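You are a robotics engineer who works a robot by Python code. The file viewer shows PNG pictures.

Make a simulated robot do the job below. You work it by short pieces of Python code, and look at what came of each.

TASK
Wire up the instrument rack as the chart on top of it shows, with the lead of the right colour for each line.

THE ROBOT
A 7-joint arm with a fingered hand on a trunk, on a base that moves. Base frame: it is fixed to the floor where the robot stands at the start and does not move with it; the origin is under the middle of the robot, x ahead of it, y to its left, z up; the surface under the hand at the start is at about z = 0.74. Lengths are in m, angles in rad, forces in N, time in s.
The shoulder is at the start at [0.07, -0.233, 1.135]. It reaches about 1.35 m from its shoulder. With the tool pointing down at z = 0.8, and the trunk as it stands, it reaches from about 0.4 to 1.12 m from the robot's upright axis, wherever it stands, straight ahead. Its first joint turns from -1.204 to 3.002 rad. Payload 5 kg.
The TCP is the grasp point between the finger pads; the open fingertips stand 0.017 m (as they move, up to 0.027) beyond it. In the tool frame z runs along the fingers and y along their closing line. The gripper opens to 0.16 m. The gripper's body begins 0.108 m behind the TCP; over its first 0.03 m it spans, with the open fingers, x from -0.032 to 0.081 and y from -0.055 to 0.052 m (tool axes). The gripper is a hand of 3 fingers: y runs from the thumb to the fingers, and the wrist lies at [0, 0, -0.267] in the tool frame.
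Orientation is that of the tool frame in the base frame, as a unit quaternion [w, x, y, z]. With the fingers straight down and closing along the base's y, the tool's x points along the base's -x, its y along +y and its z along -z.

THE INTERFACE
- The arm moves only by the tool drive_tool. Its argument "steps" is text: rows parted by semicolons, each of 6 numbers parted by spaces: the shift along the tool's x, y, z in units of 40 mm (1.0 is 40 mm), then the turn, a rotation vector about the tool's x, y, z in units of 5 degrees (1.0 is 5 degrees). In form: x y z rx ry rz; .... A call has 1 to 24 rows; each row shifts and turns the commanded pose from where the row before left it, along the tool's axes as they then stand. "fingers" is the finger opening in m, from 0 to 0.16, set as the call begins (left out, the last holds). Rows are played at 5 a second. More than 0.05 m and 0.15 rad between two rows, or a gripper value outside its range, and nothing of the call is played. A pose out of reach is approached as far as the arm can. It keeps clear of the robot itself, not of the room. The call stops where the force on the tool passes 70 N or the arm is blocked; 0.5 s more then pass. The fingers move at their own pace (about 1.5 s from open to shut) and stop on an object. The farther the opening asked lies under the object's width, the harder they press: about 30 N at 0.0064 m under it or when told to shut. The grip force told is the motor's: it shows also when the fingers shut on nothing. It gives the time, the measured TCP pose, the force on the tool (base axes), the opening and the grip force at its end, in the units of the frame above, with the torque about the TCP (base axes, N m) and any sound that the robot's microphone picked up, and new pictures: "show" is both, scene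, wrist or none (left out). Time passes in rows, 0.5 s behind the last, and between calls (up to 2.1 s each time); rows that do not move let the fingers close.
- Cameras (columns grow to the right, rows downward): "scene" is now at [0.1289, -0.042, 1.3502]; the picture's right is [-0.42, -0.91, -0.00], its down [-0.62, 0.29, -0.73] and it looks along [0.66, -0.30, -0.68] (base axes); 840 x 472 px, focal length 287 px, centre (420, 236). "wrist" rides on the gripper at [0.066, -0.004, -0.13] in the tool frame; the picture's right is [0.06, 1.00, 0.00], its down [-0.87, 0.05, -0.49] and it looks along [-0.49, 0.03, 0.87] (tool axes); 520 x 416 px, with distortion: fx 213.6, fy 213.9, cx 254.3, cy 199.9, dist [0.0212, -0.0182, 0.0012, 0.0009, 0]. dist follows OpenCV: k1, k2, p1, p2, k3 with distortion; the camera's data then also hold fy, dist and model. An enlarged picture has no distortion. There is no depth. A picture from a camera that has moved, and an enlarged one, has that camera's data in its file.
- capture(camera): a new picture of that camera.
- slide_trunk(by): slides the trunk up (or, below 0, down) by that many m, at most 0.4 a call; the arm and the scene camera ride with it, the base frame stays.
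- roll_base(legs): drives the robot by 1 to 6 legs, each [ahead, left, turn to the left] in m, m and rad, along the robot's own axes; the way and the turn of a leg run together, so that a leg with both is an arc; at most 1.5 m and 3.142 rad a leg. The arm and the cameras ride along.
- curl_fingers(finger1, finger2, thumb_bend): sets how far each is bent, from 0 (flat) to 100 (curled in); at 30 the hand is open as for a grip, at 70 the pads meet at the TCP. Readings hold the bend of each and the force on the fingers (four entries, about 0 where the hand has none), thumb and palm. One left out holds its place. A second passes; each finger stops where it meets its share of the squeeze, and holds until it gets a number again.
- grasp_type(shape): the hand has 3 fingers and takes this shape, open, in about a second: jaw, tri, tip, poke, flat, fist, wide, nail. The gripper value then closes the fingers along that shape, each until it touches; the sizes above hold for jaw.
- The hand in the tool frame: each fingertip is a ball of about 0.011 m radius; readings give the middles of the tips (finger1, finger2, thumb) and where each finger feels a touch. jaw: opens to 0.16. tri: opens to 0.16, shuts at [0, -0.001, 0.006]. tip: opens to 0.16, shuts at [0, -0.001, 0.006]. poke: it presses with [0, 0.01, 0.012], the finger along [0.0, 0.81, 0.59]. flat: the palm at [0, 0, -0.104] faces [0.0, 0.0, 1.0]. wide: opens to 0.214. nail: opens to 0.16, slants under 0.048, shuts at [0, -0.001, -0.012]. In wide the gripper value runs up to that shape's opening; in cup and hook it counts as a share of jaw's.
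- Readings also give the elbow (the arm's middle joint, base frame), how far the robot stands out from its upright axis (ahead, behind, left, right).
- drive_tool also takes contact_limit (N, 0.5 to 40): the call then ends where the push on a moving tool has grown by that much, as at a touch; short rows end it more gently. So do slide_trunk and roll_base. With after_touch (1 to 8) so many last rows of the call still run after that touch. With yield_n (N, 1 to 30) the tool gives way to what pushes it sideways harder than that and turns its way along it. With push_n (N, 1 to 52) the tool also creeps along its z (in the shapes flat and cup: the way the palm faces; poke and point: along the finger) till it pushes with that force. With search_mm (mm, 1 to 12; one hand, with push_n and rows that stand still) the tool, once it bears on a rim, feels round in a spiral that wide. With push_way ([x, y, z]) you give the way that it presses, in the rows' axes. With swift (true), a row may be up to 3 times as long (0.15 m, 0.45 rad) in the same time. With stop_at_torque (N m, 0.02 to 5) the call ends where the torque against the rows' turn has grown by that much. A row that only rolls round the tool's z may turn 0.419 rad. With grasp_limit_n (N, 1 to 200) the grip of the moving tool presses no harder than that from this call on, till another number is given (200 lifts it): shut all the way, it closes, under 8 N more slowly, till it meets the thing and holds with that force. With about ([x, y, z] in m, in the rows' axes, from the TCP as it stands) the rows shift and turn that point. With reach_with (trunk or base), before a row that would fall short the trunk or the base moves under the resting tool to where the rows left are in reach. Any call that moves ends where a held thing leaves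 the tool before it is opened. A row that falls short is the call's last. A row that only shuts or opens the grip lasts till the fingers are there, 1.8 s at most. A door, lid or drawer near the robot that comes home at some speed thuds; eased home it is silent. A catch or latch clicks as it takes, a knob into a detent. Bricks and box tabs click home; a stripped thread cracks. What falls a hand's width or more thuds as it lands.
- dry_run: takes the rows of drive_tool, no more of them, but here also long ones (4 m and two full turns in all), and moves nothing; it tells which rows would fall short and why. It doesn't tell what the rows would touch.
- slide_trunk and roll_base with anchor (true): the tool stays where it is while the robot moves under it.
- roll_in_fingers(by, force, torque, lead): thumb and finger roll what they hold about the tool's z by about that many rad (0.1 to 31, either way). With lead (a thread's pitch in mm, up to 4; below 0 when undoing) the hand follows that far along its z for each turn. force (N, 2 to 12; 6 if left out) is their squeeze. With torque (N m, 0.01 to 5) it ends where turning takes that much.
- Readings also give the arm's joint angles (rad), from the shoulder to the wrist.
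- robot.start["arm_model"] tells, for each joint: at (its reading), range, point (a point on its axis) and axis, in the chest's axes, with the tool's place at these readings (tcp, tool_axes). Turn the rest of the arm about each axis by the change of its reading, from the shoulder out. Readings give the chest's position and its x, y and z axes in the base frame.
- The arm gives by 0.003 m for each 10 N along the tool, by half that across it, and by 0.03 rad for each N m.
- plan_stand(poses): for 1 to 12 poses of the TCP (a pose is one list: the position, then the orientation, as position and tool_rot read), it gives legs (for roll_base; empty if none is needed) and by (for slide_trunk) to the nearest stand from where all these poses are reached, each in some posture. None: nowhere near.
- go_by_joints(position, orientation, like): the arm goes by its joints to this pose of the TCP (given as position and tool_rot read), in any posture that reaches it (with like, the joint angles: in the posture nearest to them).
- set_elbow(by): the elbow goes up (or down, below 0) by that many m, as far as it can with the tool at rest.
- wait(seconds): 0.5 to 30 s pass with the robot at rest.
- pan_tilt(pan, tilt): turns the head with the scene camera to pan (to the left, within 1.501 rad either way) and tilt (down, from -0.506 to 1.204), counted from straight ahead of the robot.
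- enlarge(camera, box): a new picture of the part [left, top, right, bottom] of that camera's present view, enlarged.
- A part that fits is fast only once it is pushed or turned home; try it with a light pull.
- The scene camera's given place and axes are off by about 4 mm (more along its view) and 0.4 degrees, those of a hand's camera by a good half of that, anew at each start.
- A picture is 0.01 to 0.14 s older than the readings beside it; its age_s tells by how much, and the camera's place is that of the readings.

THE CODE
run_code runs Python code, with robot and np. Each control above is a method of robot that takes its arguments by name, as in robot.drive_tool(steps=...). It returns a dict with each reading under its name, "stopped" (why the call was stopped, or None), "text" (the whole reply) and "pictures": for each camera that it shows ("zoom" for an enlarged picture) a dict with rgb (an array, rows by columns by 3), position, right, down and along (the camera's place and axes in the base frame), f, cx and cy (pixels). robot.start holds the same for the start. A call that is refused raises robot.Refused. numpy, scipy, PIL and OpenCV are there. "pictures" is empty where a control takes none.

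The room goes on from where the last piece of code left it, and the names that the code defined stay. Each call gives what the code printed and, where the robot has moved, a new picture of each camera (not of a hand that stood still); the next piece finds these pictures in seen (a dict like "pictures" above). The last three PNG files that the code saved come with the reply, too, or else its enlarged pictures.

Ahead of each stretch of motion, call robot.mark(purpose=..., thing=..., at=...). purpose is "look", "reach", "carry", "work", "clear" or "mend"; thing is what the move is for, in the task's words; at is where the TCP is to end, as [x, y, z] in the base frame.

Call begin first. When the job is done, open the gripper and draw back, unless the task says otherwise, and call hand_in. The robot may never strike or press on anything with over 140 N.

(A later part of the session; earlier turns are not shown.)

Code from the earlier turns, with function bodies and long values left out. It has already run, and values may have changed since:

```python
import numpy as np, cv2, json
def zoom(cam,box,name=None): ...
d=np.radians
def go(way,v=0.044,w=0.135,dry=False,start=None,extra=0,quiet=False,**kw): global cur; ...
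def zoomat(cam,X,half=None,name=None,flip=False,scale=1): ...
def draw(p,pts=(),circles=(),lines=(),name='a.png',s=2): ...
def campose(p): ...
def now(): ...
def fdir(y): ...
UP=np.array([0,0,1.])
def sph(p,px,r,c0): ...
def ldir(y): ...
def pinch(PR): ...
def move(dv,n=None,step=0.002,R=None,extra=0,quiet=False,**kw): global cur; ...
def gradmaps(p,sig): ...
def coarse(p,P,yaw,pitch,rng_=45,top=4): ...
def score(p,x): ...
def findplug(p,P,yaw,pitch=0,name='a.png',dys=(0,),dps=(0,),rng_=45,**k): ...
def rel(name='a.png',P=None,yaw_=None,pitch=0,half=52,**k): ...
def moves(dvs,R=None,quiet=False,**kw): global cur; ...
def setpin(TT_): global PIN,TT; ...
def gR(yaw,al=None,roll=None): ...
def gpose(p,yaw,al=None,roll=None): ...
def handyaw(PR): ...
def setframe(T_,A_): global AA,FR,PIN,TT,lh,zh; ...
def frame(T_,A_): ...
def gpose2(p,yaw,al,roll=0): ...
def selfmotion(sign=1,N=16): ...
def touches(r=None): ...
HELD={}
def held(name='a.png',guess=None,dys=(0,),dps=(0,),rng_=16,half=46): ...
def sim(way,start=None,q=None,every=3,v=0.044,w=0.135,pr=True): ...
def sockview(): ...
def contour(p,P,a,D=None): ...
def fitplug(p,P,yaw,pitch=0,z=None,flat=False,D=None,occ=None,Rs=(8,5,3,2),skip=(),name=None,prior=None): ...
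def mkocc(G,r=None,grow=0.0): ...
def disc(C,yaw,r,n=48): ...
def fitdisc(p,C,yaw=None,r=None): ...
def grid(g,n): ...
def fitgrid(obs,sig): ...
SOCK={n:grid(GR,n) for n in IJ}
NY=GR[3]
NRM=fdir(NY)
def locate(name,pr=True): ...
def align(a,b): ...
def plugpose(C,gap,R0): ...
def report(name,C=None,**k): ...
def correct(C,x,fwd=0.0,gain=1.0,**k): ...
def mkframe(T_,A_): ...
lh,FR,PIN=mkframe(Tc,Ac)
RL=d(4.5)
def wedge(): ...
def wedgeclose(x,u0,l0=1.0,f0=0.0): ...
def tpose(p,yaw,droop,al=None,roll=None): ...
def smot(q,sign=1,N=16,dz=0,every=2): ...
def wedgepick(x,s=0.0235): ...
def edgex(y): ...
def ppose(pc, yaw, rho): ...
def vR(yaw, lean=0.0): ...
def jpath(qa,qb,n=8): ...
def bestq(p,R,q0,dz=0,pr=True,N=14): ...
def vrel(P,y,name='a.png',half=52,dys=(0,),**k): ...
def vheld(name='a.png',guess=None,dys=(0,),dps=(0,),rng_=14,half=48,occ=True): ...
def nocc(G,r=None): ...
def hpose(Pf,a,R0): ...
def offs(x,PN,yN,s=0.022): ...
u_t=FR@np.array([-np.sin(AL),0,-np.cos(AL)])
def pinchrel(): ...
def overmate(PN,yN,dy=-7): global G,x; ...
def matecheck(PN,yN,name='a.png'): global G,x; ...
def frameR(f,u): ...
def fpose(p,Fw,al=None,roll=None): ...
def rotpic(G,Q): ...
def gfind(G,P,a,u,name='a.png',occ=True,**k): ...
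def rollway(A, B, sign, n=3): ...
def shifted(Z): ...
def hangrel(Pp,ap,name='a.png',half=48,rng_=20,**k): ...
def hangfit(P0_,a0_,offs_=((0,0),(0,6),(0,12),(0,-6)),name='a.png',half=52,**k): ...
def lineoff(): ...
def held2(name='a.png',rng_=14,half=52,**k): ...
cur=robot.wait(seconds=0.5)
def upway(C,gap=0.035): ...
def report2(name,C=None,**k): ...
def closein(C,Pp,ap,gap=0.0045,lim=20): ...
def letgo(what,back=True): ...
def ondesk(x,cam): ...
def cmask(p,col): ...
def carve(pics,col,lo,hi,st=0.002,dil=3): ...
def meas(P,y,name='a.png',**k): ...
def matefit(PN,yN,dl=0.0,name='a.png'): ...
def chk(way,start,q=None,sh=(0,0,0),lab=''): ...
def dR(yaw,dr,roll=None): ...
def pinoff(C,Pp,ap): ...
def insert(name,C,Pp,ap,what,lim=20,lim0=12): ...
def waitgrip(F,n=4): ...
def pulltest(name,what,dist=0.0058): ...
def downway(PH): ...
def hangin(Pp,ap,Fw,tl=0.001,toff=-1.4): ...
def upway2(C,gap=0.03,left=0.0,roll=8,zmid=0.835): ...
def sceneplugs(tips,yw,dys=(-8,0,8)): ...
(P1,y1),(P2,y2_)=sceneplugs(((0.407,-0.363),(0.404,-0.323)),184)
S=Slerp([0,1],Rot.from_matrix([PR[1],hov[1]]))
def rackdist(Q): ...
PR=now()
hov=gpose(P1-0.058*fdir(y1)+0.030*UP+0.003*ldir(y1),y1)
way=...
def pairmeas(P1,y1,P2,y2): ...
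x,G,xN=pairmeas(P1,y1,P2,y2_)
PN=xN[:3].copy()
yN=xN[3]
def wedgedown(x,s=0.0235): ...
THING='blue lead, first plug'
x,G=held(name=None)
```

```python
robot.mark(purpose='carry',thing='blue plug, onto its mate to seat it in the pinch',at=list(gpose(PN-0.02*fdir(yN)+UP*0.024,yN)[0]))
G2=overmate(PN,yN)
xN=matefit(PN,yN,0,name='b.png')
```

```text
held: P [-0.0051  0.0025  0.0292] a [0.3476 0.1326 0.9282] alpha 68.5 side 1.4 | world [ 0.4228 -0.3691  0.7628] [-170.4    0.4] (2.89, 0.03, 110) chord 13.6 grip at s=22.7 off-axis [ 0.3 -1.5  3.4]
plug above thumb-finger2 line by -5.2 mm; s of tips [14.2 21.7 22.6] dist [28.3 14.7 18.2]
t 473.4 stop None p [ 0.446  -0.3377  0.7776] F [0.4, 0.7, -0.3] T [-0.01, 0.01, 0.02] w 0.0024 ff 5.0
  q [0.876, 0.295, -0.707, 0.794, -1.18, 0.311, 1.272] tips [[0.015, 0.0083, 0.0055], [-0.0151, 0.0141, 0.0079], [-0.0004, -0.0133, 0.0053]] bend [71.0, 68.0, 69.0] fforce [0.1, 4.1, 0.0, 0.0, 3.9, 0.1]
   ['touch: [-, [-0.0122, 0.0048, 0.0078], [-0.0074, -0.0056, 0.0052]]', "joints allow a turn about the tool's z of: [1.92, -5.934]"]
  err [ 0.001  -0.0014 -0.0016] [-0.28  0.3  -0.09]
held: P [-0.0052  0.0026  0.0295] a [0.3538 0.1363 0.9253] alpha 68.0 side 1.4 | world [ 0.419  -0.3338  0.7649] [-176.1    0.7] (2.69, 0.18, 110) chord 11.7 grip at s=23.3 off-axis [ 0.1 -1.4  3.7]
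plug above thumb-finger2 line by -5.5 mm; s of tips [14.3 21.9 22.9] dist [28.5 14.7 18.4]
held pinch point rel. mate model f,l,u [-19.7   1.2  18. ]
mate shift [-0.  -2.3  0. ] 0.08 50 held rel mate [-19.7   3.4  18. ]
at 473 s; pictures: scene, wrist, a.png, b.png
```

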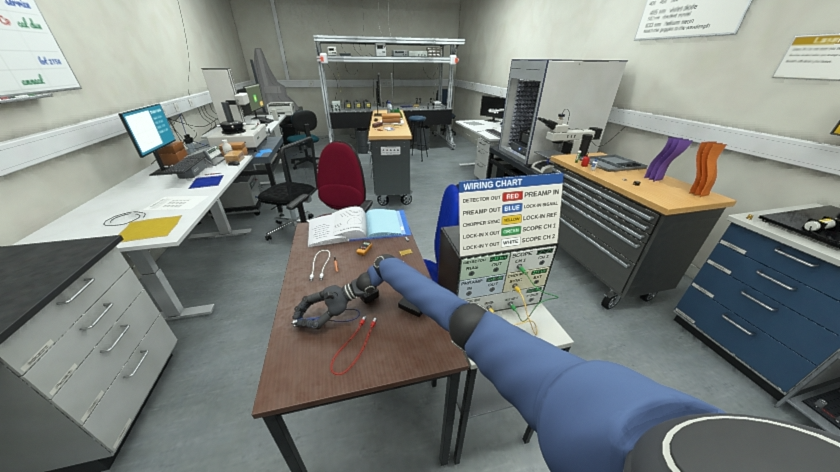

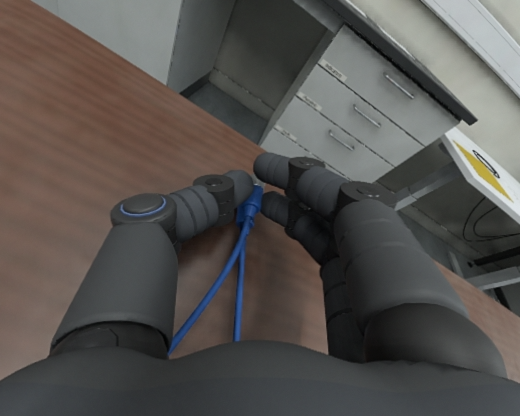

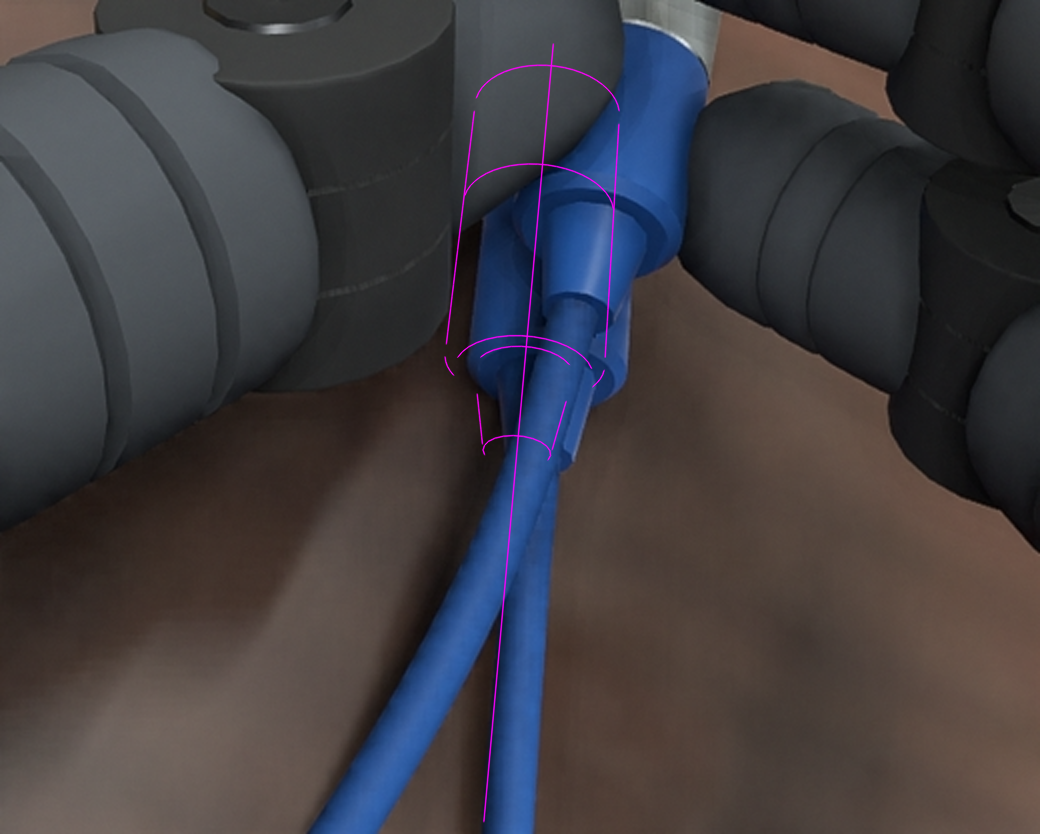

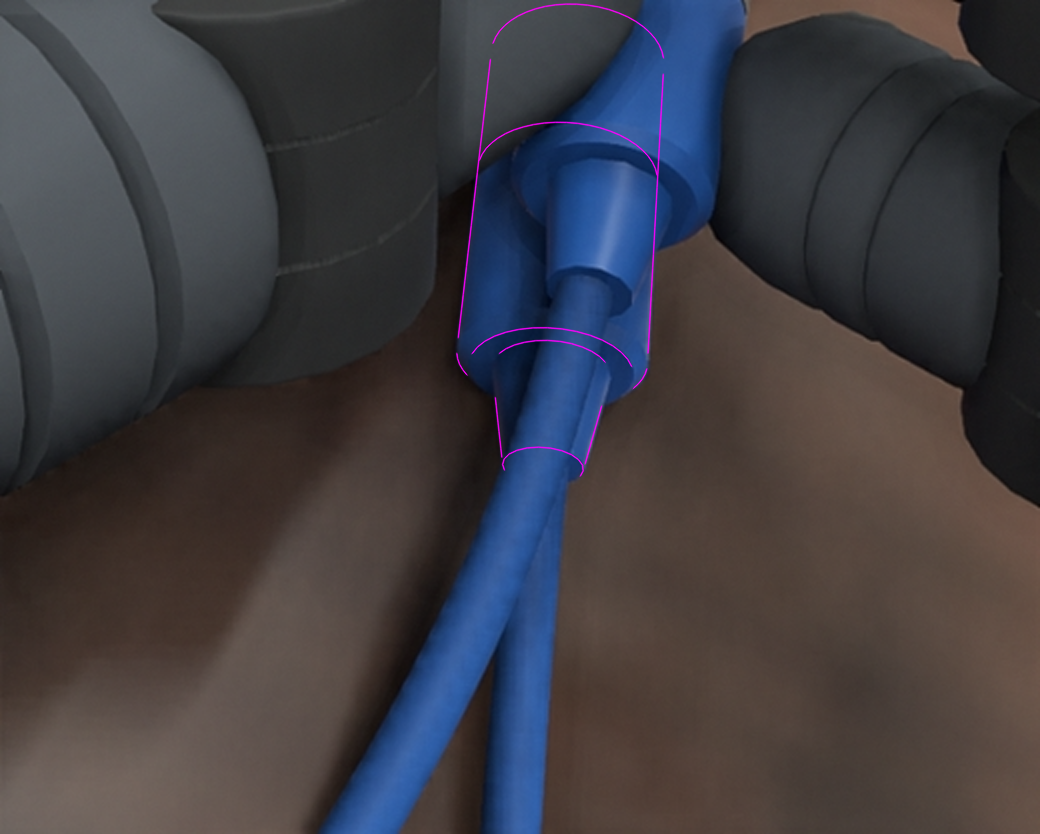

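```python
PN=xN[:3].copy();l_=ldir(yN)
robot.mark(purpose='work',thing='seat the blue plug between the fingertips',at=list(np.array(cur['position'])-UP*0.008-l_*0.003))
moves([-l_*0.002-UP*0.0005,-l_*0.001-UP*0.0012,-UP*0.0015,0*UP],quiet=True);print(cur['contact_force'],touches())
x,G=held(name=None);pinchrel();xN=matefit(PN,yN,0,name='b.png')
```

```text
[-0.2, -1.1, 0.3] [None, [-0.013, 0.0051, 0.0088], [-0.0068, -0.0061, 0.0057]]
held: P [-0.0051  0.0025  0.0293] a [0.3507 0.1341 0.9268] alpha 68.3 side 1.4 | world [ 0.419  -0.3309  0.7633] [-176.1    0.6] (2.81, 0.02, 110) chord 13.2 grip at s=22.5 off-axis [ 0.1 -1.4  3. ]
plug above thumb-finger2 line by -5.3 mm; s of tips [14.2 21.7 22.7] dist [28.3 14.7 18.2]
mate shift [-0.6  0.4 -0. ] 0.18 44 held rel mate [-19.6   0.1  16.4]
at 474 s; pictures: scene, wrist, b.png
```

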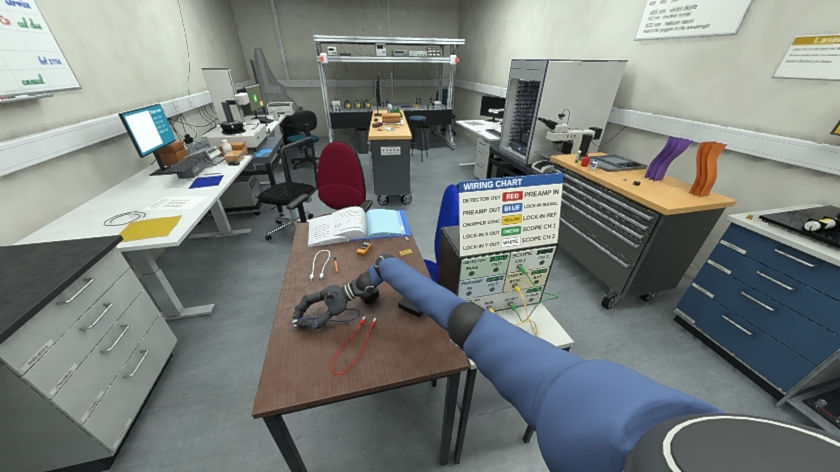

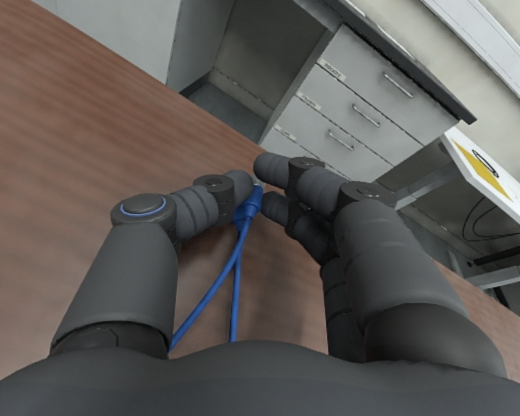

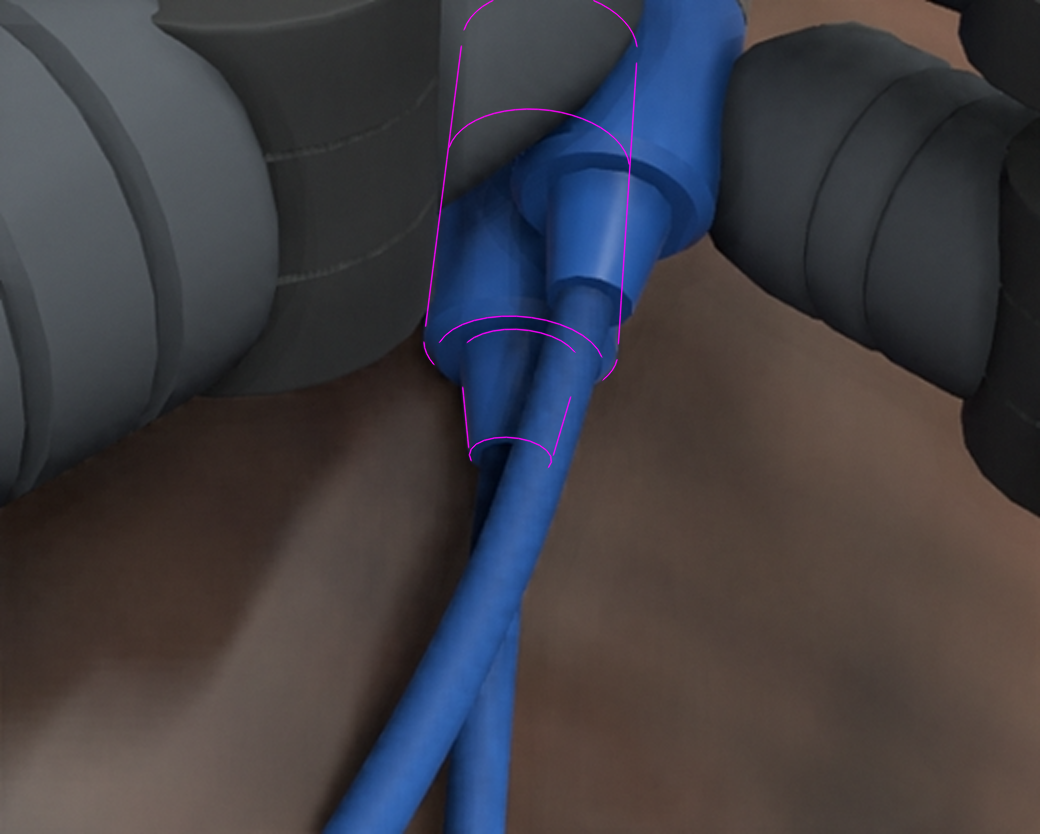

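```python
def seatit(touchdown=0.003,target=-1.3):
    global x,G
    if touchdown:
        move(-UP*touchdown,step=0.001,contact_limit=2.2,quiet=True);print(cur['stopped'],cur['contact_force'])
    x,G=held(name=None);pinchrel();o=lineoff();dz=(target-o)*1e-3
    if not cur['stopped'] and cur['contact_force'][2]<1.2:print('no touch');return
    moves([-UP*dz*0.15,-UP*dz*0.45,-UP*dz*0.4,0*UP],fingers=0.0075,quiet=True);print(touches())
    x,G=held(guess=(HELD['P']+u_t*dz,HELD['a']),dys=(-10,-5,0),rng_=24,half=56);pinchrel()
seatit()
```

```text
None [-0.3, -0.6, 2.1]
held: P [-0.0049  0.0025  0.0288] a [0.3422 0.1296 0.9307] alpha 68.8 side 1.4 | world [ 0.4193 -0.3304  0.7602] [-176.2    0. ] (2.58, 0.19, 111) chord 13.7 grip at s=22.2 off-axis [ 0.  -0.6  2.5]
plug above thumb-finger2 line by -4.8 mm; s of tips [14.1 21.5 22.4] dist [27.8 14.6 18. ]
[None, [-0.0121, 0.0079, 0.0079], [-0.007, -0.0061, 0.0059]]
held: P [-0.003   0.0045  0.0286] a [0.3499 0.1412 0.9261] alpha 68.1 side 1.0 | world [ 0.4177 -0.3309  0.7594] [-176.6    0.6] (3.34, 0.21, 122) chord 15.0 grip at s=22.9 off-axis [ 0.1 -1.   1.2]
plug above thumb-finger2 line by -3.5 mm; s of tips [14.6 21.6 23.8] dist [26.2 16.7 19.6]
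at 477 s; pictures: scene, wrist, a.png
```

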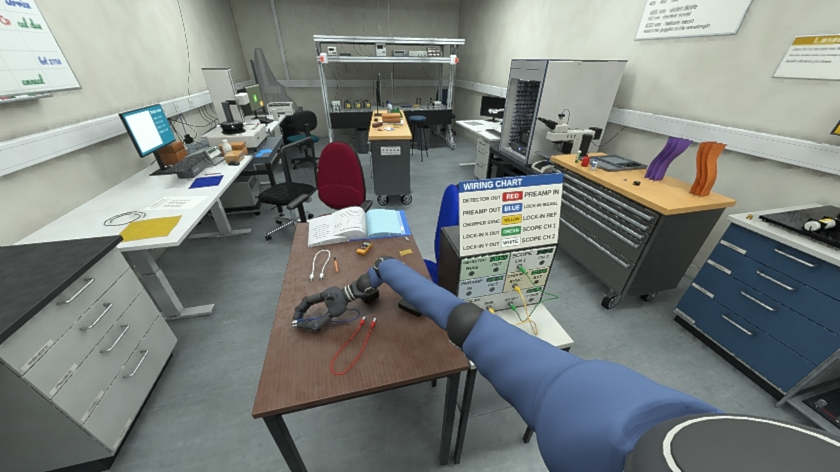

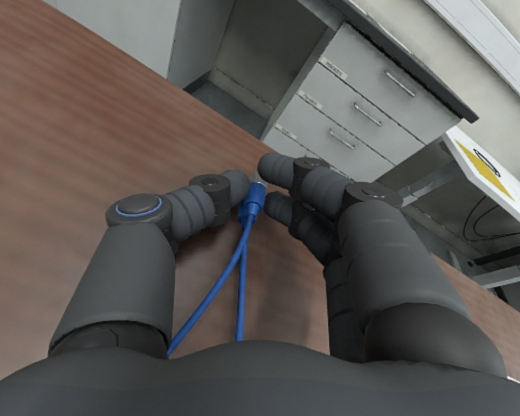

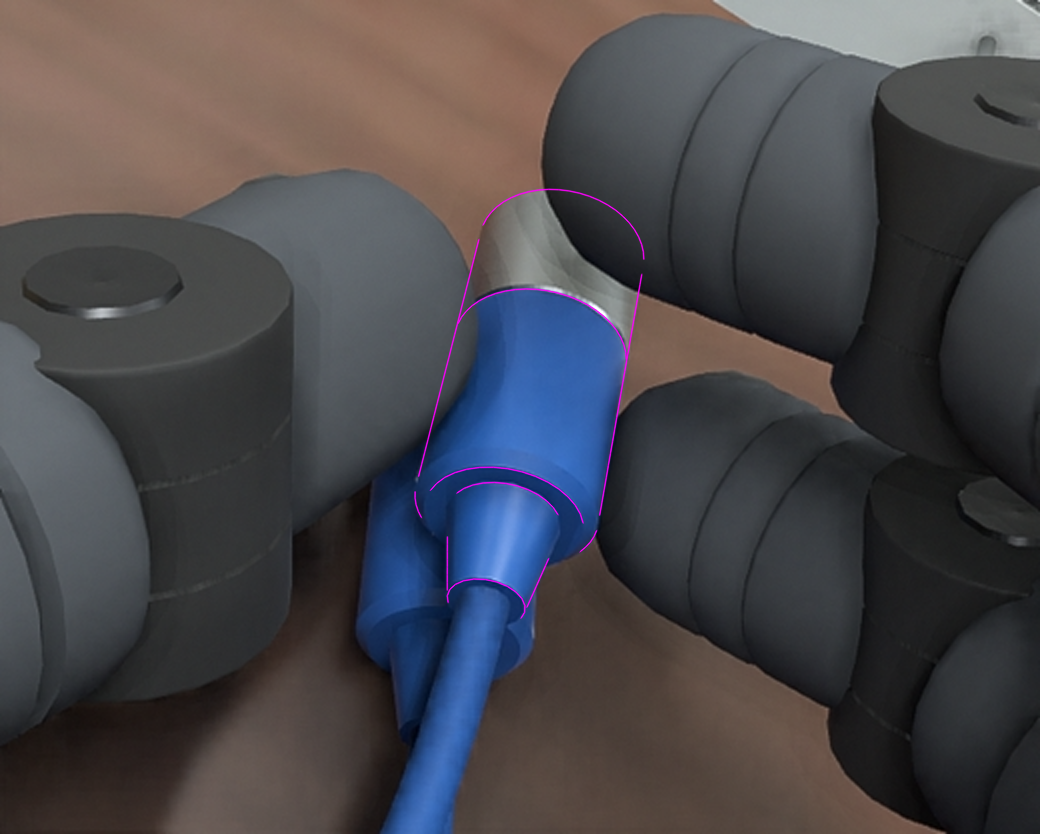

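```python
moves([-UP*0.0013,0*UP],quiet=True);print(touches())
x,G=held(guess=(HELD['P']+u_t*0.0015,HELD['a']),dys=(-4,0),rng_=20,half=56);pinchrel()
```

```text
[None, [-0.0108, 0.0079, 0.0066], [-0.0044, -0.0065, 0.0044]]
held: P [-0.0012  0.0052  0.0271] a [0.344  0.1486 0.9271] alpha 68.2 side 0.5 | world [ 0.4186 -0.331   0.7592] [-177.1    0.6] (3.47, 0.16, 126) chord 15.9 grip at s=22.9 off-axis [ 0.1 -1.7  0.9]
plug above thumb-finger2 line by -0.5 mm; s of tips [14.  21.8 23.4] dist [23.8 15.8 19.6]
at 478 s; pictures: scene, wrist, a.png
```

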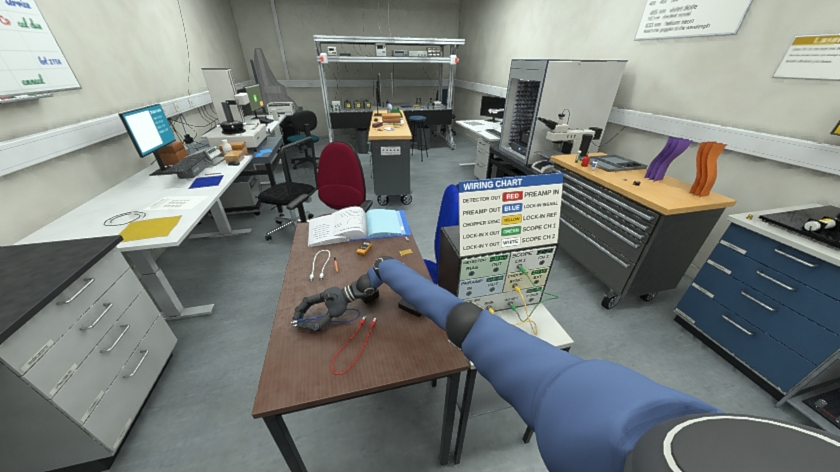

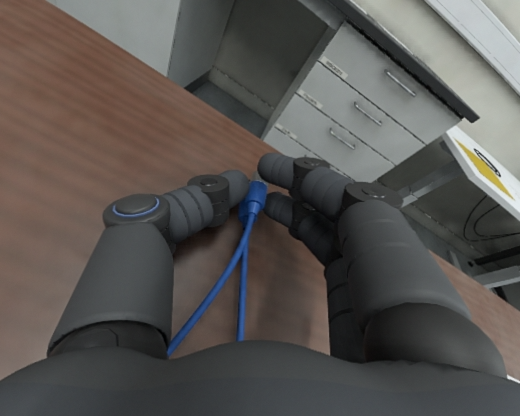

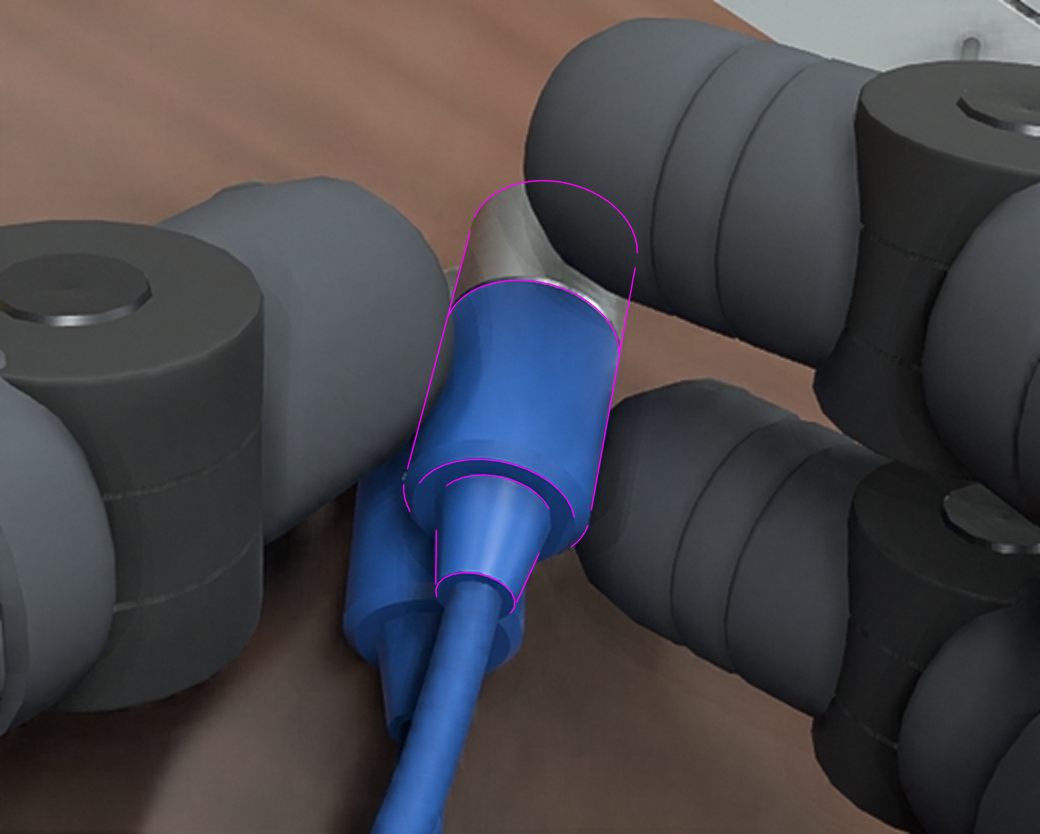

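```python
moves([0*UP,0*UP],fingers=0,grasp_limit_n=6,quiet=True)
robot.mark(purpose='carry',thing='blue lead to LOCK-IN SIGNAL',at=list(SOCK['SIGNAL']-NRM*0.06))
moves([UP*0.002,UP*0.006,UP*0.012],fingers=0,grasp_limit_n=12)
Pp,ap=held2()
PR=now();tg=plugpose(SOCK['SIGNAL'],0.03,gR(NY,roll=RL+d(8)))
wA=[(np.array([0.45,-0.37,0.93]),dR(172,-5)),(np.array([0.44,-0.42,1.10]),dR(157,-12)),(np.array([0.43,-0.47,1.225]),dR(150,-15)),(np.array([0.41,-0.60,1.235]),dR(144,-15)),(np.array([0.40,-0.668,1.215]),dR(143,-15))]
wB=[(np.array([0.43,-0.68,1.07]),dR(139,-12)),(np.array([0.68,-0.665,0.90]),dR(120,-3)),(np.array([0.94,-0.672,0.84]),gR(d(95),roll=RL+d(5))),(tg[0]-NRM*0.11+UP*0.03,tg[1]),tg]
Q=chk(wA+wB,PR);print(rackdist(Q));go(wA+wB,start=PR,dry=True)
```

```text
t 479.9 stop None p [ 0.4459 -0.3329  0.7873] F [0.3, -0.5, 0.0] T [0.0, 0.0, -0.01] w 0.0046 ff 11.6
  q [0.887, 0.297, -0.702, 0.798, -1.187, 0.304, 1.283] tips [[0.0147, 0.0036, 0.003], [-0.0154, 0.017, 0.007], [0.0005, -0.0115, 0.0035]] bend [73.0, 67.0, 69.0] fforce [0.1, 8.4, 0.0, 0.0, 8.5, 0.0]
   ['touch: [-, [-0.0108, 0.0088, 0.006], [-0.0042, -0.0032, 0.0036]]', "joints allow a turn about the tool's z of: [1.92, -5.934]"]
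held P [-0.5  6.4 26.3] alpha 67.6 side 2.8 (2.65, 0.02, 79) chord 13.9, its middle over the axis 0.9
plug above thumb-finger2 line by -0.7 mm; s of tips [16.1 22.1 22.7] dist [22.8 14.9 18. ]
 rows 38 short 0.000 margins [0.54 0.54 1.92 0.03 0.3  1.04 0.62] end [-0.32  0.31  0.28  2.02 -0.14 -0.59  1.7 ]
(np.float64(0.178), np.float64(0.906))
38 rows: every row is in reach
fingertips at the last pose, as now bent (base frame): [[1.022, -0.517, 0.794], [1.043, -0.525, 0.77], [1.011, -0.523, 0.776]]
at 480 s; pictures: scene, wrist, a.png
```

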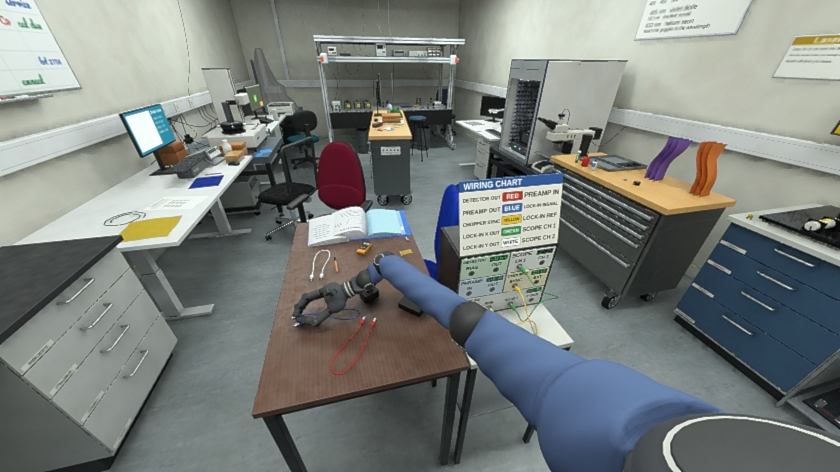

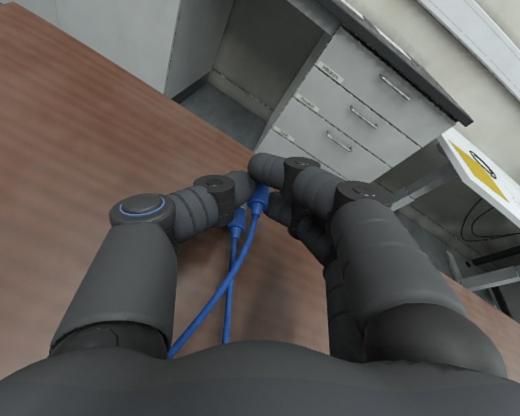

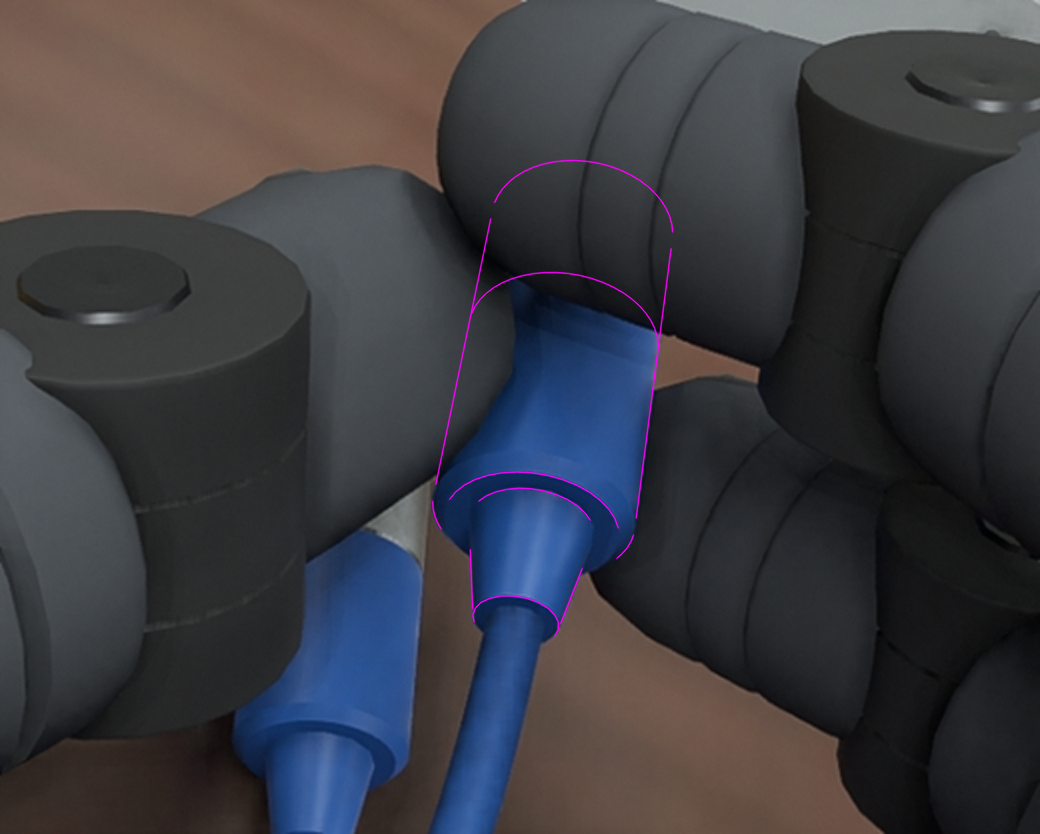

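```python
go(wA,start=now(),v=0.036,quiet=True);print(cur['stopped'],touches(),cur['finger_force'])
if not cur['stopped'] and touches()[1]:
    go(wB,start=wA[-1],v=0.036,extra=1)
    C,Pp,ap=report2('SIGNAL')
Z=zoom('scene',[410,280,570,470],'b.png')
```

```text
None [None, [-0.0111, 0.0093, 0.0057], [-0.0043, -0.0027, 0.0037]] 12.4
t 490.8 stop None p [ 1.0242 -0.5263  0.7785] F [-1.2, -0.3, 0.0] T [-0.01, -0.01, 0.01] w 0.0039 ff 12.3
  q [-0.312, 0.312, 0.274, 2.025, -0.136, -0.602, 1.691] tips [[0.0147, 0.0036, 0.003], [-0.0155, 0.0125, 0.0062], [0.0005, -0.0119, 0.0028]] bend [73.0, 69.0, 69.0] fforce [0.0, 7.7, 0.0, 0.0, 8.1, 0.0]
   ['touch: [-, [-0.0109, 0.0057, 0.0066], [-0.003, -0.0051, 0.0033]]', "joints allow a turn about the tool's z of: [1.571, -5.236]"]
  err [ 0.0032 -0.0002 -0.0012] [-0.2  -0.25  0.24]
sockets seen ['PREIN', 'PREOUT', 'YOUT'] shift mm [ 0.4 -0.1  1.4] worst 1.0
held P [ 0.7  4.3 22.7] alpha 65.2 side 5.5 (1.12, 0.39, 58) chord 13.8, its middle over the axis -0.4
plug above thumb-finger2 line by 0.8 mm; s of tips [11.8 21.  19.6] dist [21.1 12.8 16.6]
pin tip rel socket: in -23.4 left 1.6 up 0.0 mm; yaw err 2.3 pitch 2.6
at 495 s; pictures: scene, wrist, a.png, b.png
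```

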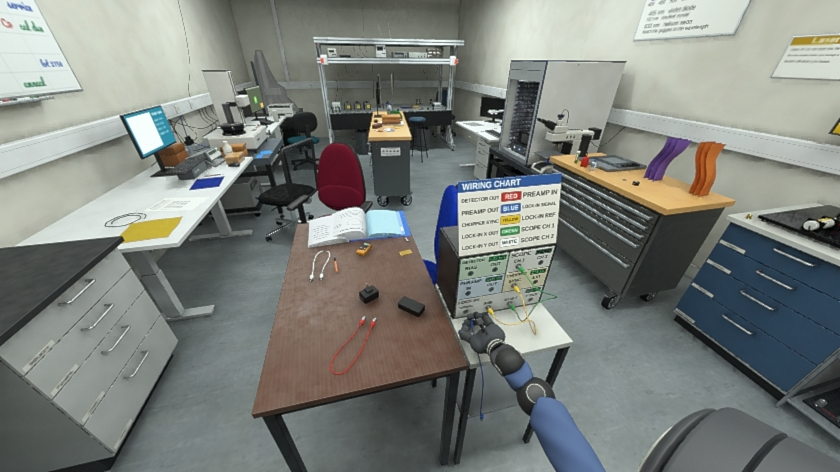

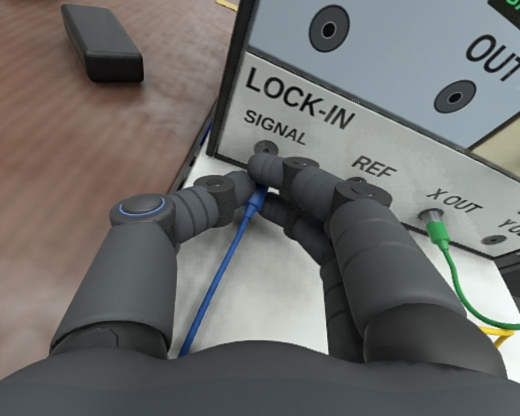

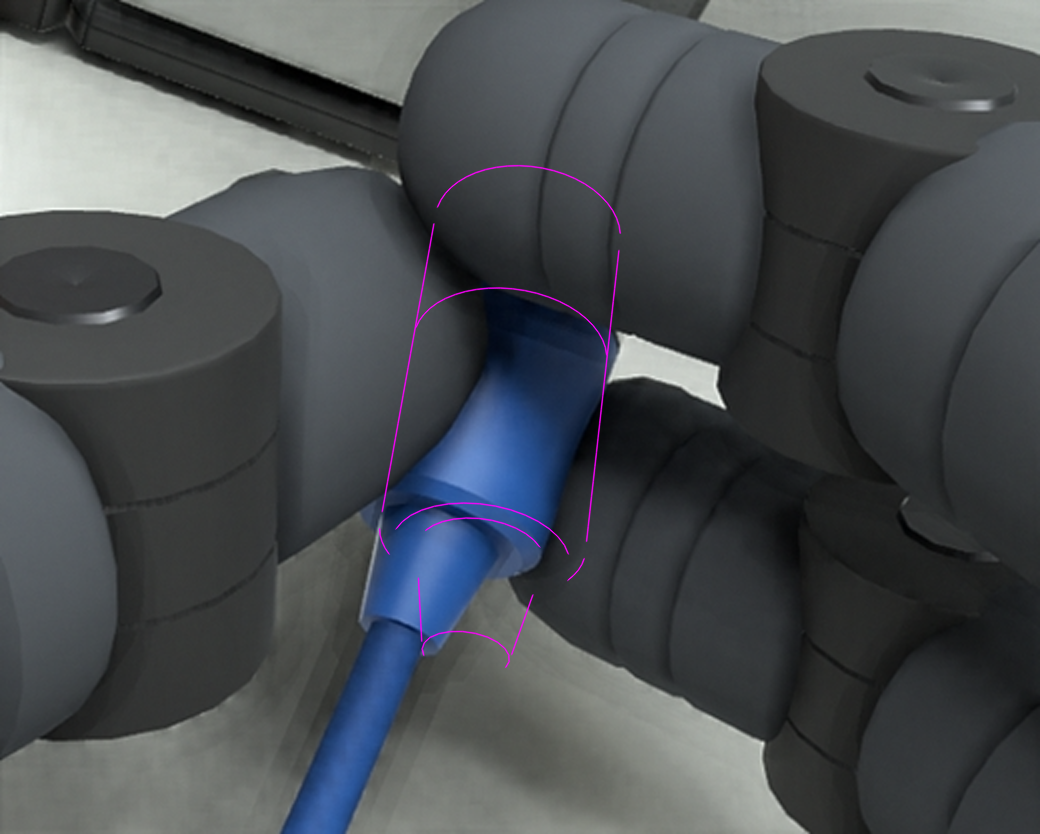

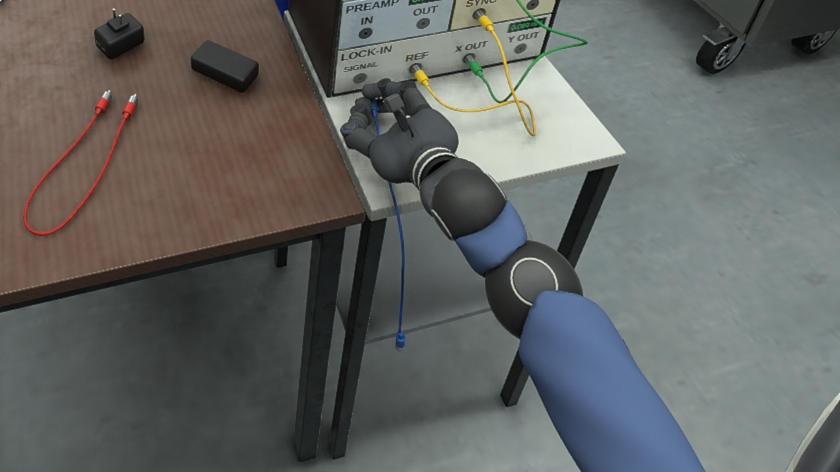

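```python
def heldwide(P0t,a0t,name='a.png',half=52,dys=(-12,-6,0,6),dps=(-10,0,10),rng_=36):
    PR=now();P=PR[0]+PR[1]@P0t;a=PR[1]@a0t;u=PR[1]@u_t
    G=zoomat('wrist',P-a*0.02,half=half)
    Pp,ap,q=gfind(G,P,a,u,name=name,rng_=rng_,Rs=(8,6,4,3,2),dys=dys,dps=dps);P0,R0=campose(G)
    HELD['P']=R0.T@(Pp-P0);HELD['a']=R0.T@ap;a=FR.T@HELD['a']
    print('held P',(HELD['P']*1e3).round(1),'alpha %.1f side %.1f'%(np.degrees(np.arctan2(a[2],-a[0])),np.degrees(np.arcsin(a[1]))),q);pinchrel();return Pp,ap
a0=np.array([0.36,0.12,0.925]);a0/=np.linalg.norm(a0)
Pp,ap=heldwide(np.array([-0.0005,0.005,0.026]),a0)
C,Pp,ap=report2('SIGNAL')
```

```text
held P [ 3.4  8.3 23.7] alpha 51.2 side -0.9 (2.2, 0.22, 61)
plug above thumb-finger2 line by -1.4 mm; s of tips [11.4 22.7 24. ] dist [21.2 12.8 16.7]
sockets seen ['PREIN', 'PREOUT', 'YOUT'] shift mm [0.5 0.  1.4] worst 0.9
held P [ 3.3  8.2 23.8] alpha 51.4 side -0.9 (2.25, 0.21, 63) chord 13.8, its middle over the axis 1.6
plug above thumb-finger2 line by -1.5 mm; s of tips [11.4 22.8 24. ] dist [21.3 12.9 16.6]
pin tip rel socket: in -21.5 left -2.6 up 4.9 mm; yaw err -7.0 pitch 14.8
at 501 s; pictures: a.png
```

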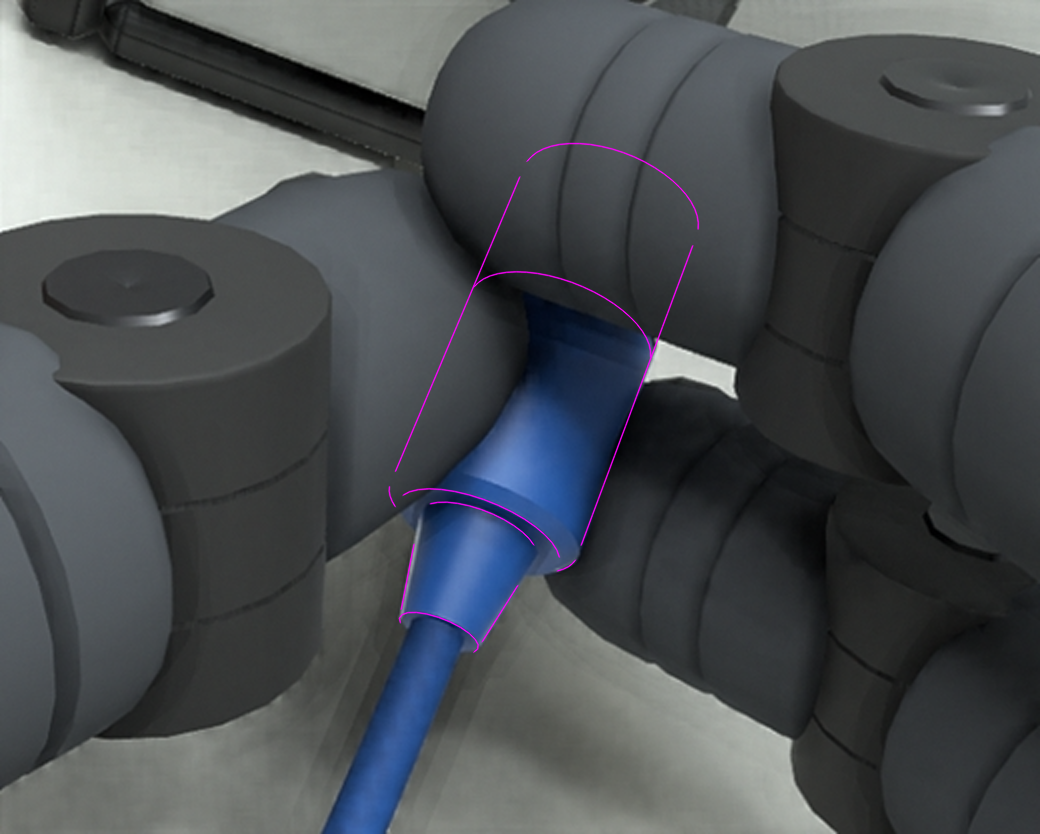

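```python
PR=now();tg=plugpose(C,0.021,PR[1])
go([tg],start=PR,v=0.01,w=0.07,extra=1,fingers=0,grasp_limit_n=22)
C,Pp,ap=report2('SIGNAL',rng_=20)
```

```text
t 504.6 stop None p [ 1.025  -0.5161  0.7847] F [0.2, -0.7, -0.5] T [0.02, -0.01, -0.01] w 0.0 ff 22.3
  q [-0.225, 0.503, 0.311, 2.019, -0.627, -0.799, 2.121] tips [[0.0147, 0.0009, 0.0035], [-0.0152, 0.0122, 0.0075], [-0.0002, -0.0101, 0.0042]] bend [74.0, 69.0, 71.0] fforce [0.1, 15.4, 0.0, 0.1, 19.0, 0.0]
   ['touch: [-, [-0.0113, 0.0065, 0.0062], [-0.0003, -0.0035, 0.0042]]', "joints allow a turn about the tool's z of: [1.396, -5.76]"]
  err [ 0.0004 -0.0007  0.0021] [ 0.34 -0.23 -0.01]
sockets seen ['PREIN', 'PREOUT'] shift mm [ 0.7 -0.2  0.6] worst 0.5
held P [ 3.4  9.2 24.4] alpha 49.0 side -0.3 (2.09, 0.23, 53) chord 15.0, its middle over the axis 3.4
plug above thumb-finger2 line by -1.6 mm; s of tips [11.8 22.6 23.3] dist [22.3 11.4 15.9]
pin tip rel socket: in -11.4 left -1.0 up 2.5 mm; yaw err 0.1 pitch 2.6
at 505 s; pictures: scene, wrist, a.png
```

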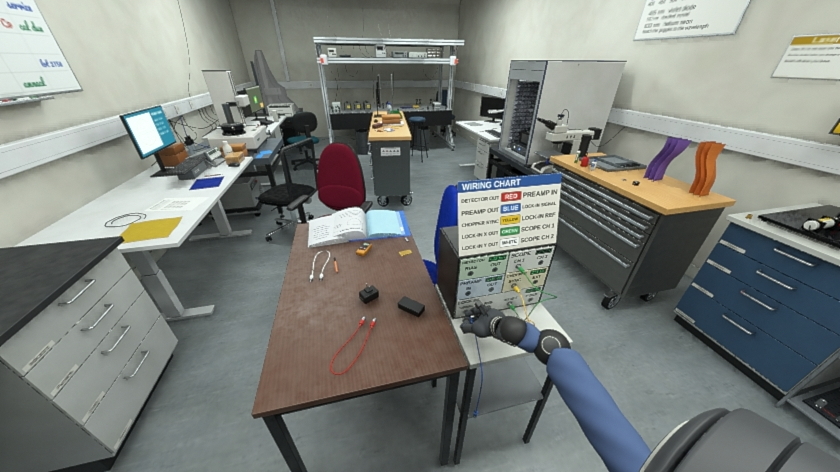

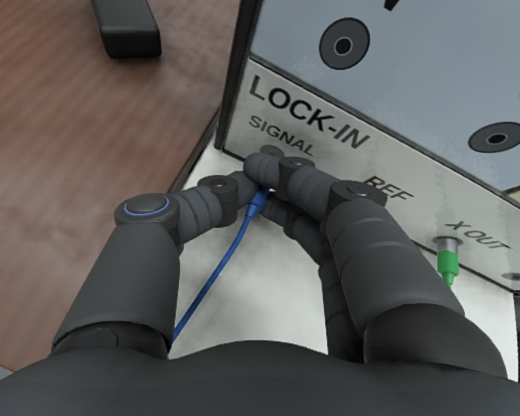

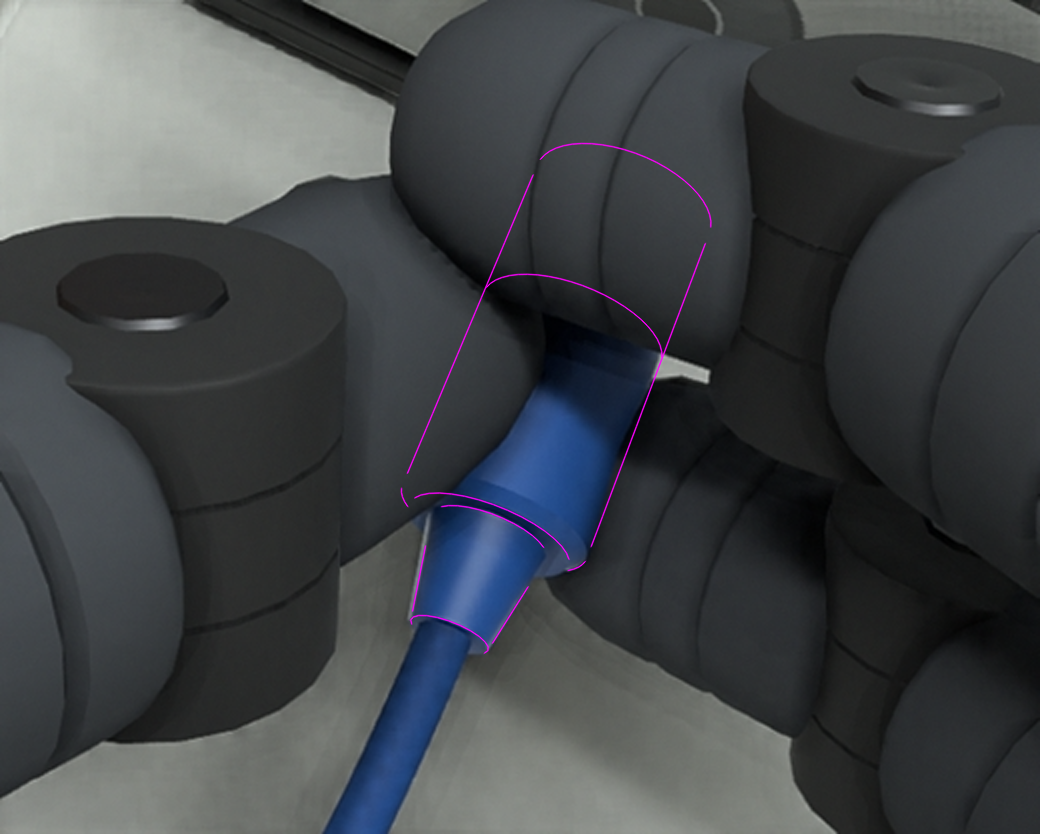

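```python
Zs=zoomat('scene',C-NRM*0.02,half=14);im=draw(shifted(Zs),pts=[C,Pp+ap*0.009],lines=[cc for n,cc in contour(shifted(Zs),Pp,ap)],name='b.png',s=1)
G=zoomat('wrist',C-NRM*0.02,half=60);draw(G,pts=[C,Pp+ap*0.009],lines=[cc for n,cc in contour(G,Pp,ap)],name='a.png')
```

```text
at 505 s; pictures: b.png, a.png
```

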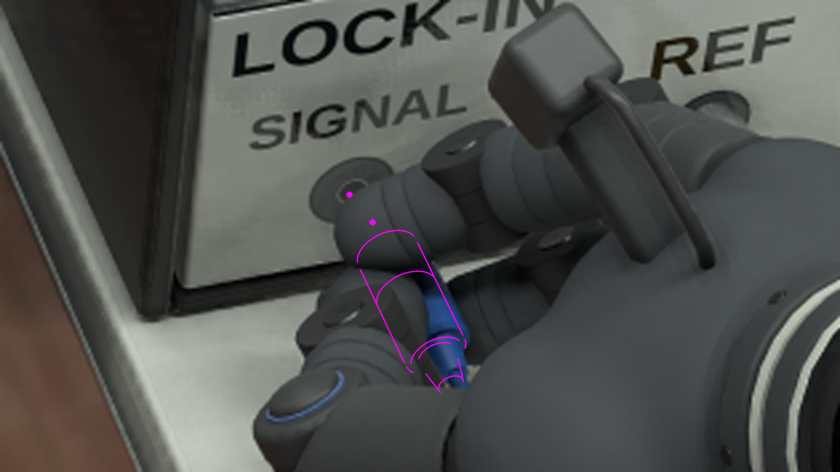

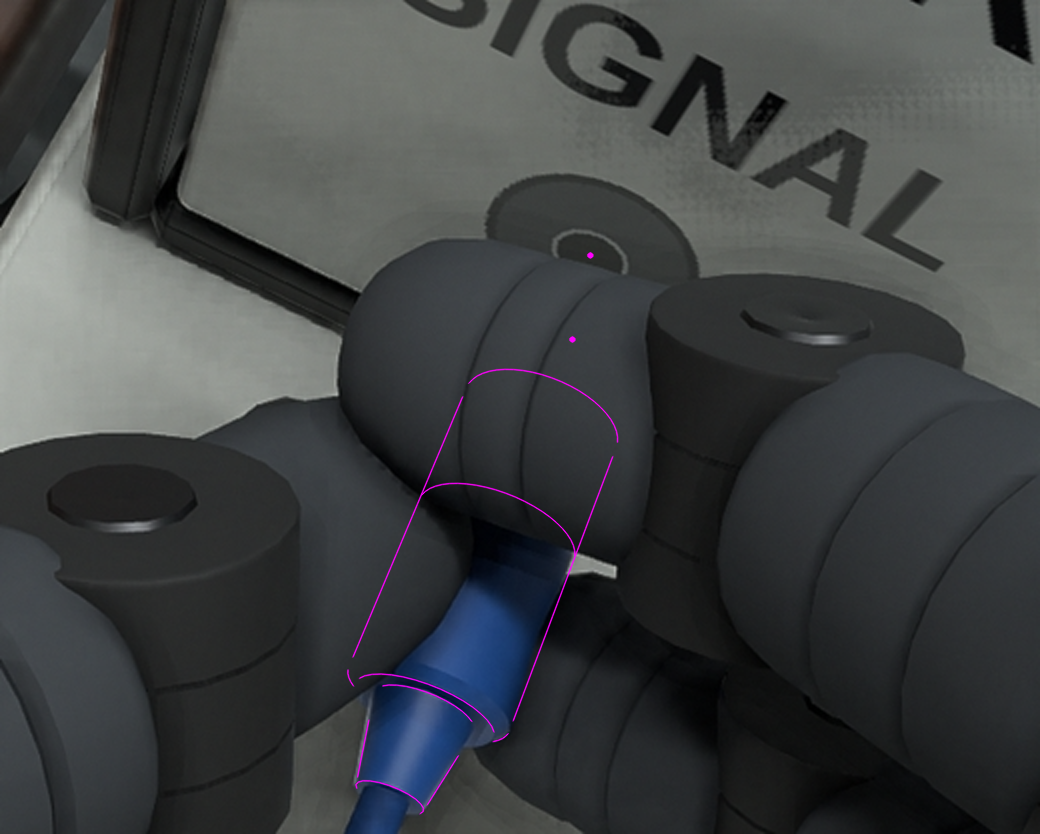

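```python
g,lat=pinoff(C,Pp,ap)
moves([lat*0.5+NRM*0.002,lat*0.35+NRM*0.003,NRM*0.0025,0*UP],quiet=True)
C,Pp,ap=report2('SIGNAL');g,lat=pinoff(C,Pp,ap)
if np.linalg.norm(lat)<0.0022:
    robot.mark(purpose='work',thing='blue plug into LOCK-IN SIGNAL',at=list(np.array(cur['position'])+NRM*(g+0.009)))
    n=int(round((g+0.0055)/0.001))
    moves([NRM*0.001+(lat*0.4 if i<2 else 0) for i in range(n)],contact_limit=4)
    C,Pp,ap=report2('SIGNAL')
```

```text
sockets seen ['PREIN'] shift mm [ 0.8 -0.5 -0.1] worst 0.5
held P [ 3.4  9.2 24.2] alpha 49.0 side -0.6 (2.13, 0.14, 54) chord 13.9, its middle over the axis 3.4
plug above thumb-finger2 line by -1.4 mm; s of tips [11.7 22.4 23.2] dist [22.1 11.5 15.7]
pin tip rel socket: in -4.6 left 0.3 up 1.9 mm; yaw err -0.1 pitch 2.6
t 509.0 stop stopped in row 10: the force on the tool changed by as much as was asked; the commanded pose now lies on the row's line, as far along as the tool got p [ 1.0256 -0.5002  0.7805] F [1.1, -1.2, -0.8] T [-0.04, 0.0, -0.03] w 0.0 ff 22.0
  q [-0.194, 0.503, 0.297, 1.988, -0.628, -0.801, 2.115] tips [[0.0147, 0.0009, 0.0035], [-0.0152, 0.0122, 0.0075], [-0.0002, -0.0101, 0.0042]] bend [74.0, 69.0, 71.0] fforce [0.1, 19.0, 0.0, 0.0, 21.5, 0.0]
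   ['touch: [-, [-0.0111, 0.0075, 0.0057], [-0.0019, -0.0038, 0.0038]]', "joints allow a turn about the tool's z of: [1.396, -5.76]", "stopped in row 10: the force on the tool changed by as much as was asked; the commanded pose now lies on the row's line, as far along as the tool got"]
sockets seen ['PREIN'] shift mm [ 0.5 -0.   0.9] worst 0.6
held P [ 3.5  8.8 22.7] alpha 52.0 side -2.1 (2.09, 0.19, 58) chord 14.7, its middle over the axis 1.4
plug above thumb-finger2 line by 0.4 mm; s of tips [11.7 20.8 22.5] dist [20.5 12.7 14.4]
pin tip rel socket: in 1.9 left 0.1 up 0.2 mm; yaw err -0.9 pitch -0.7
at 509 s; pictures: scene, wrist, a.png
```

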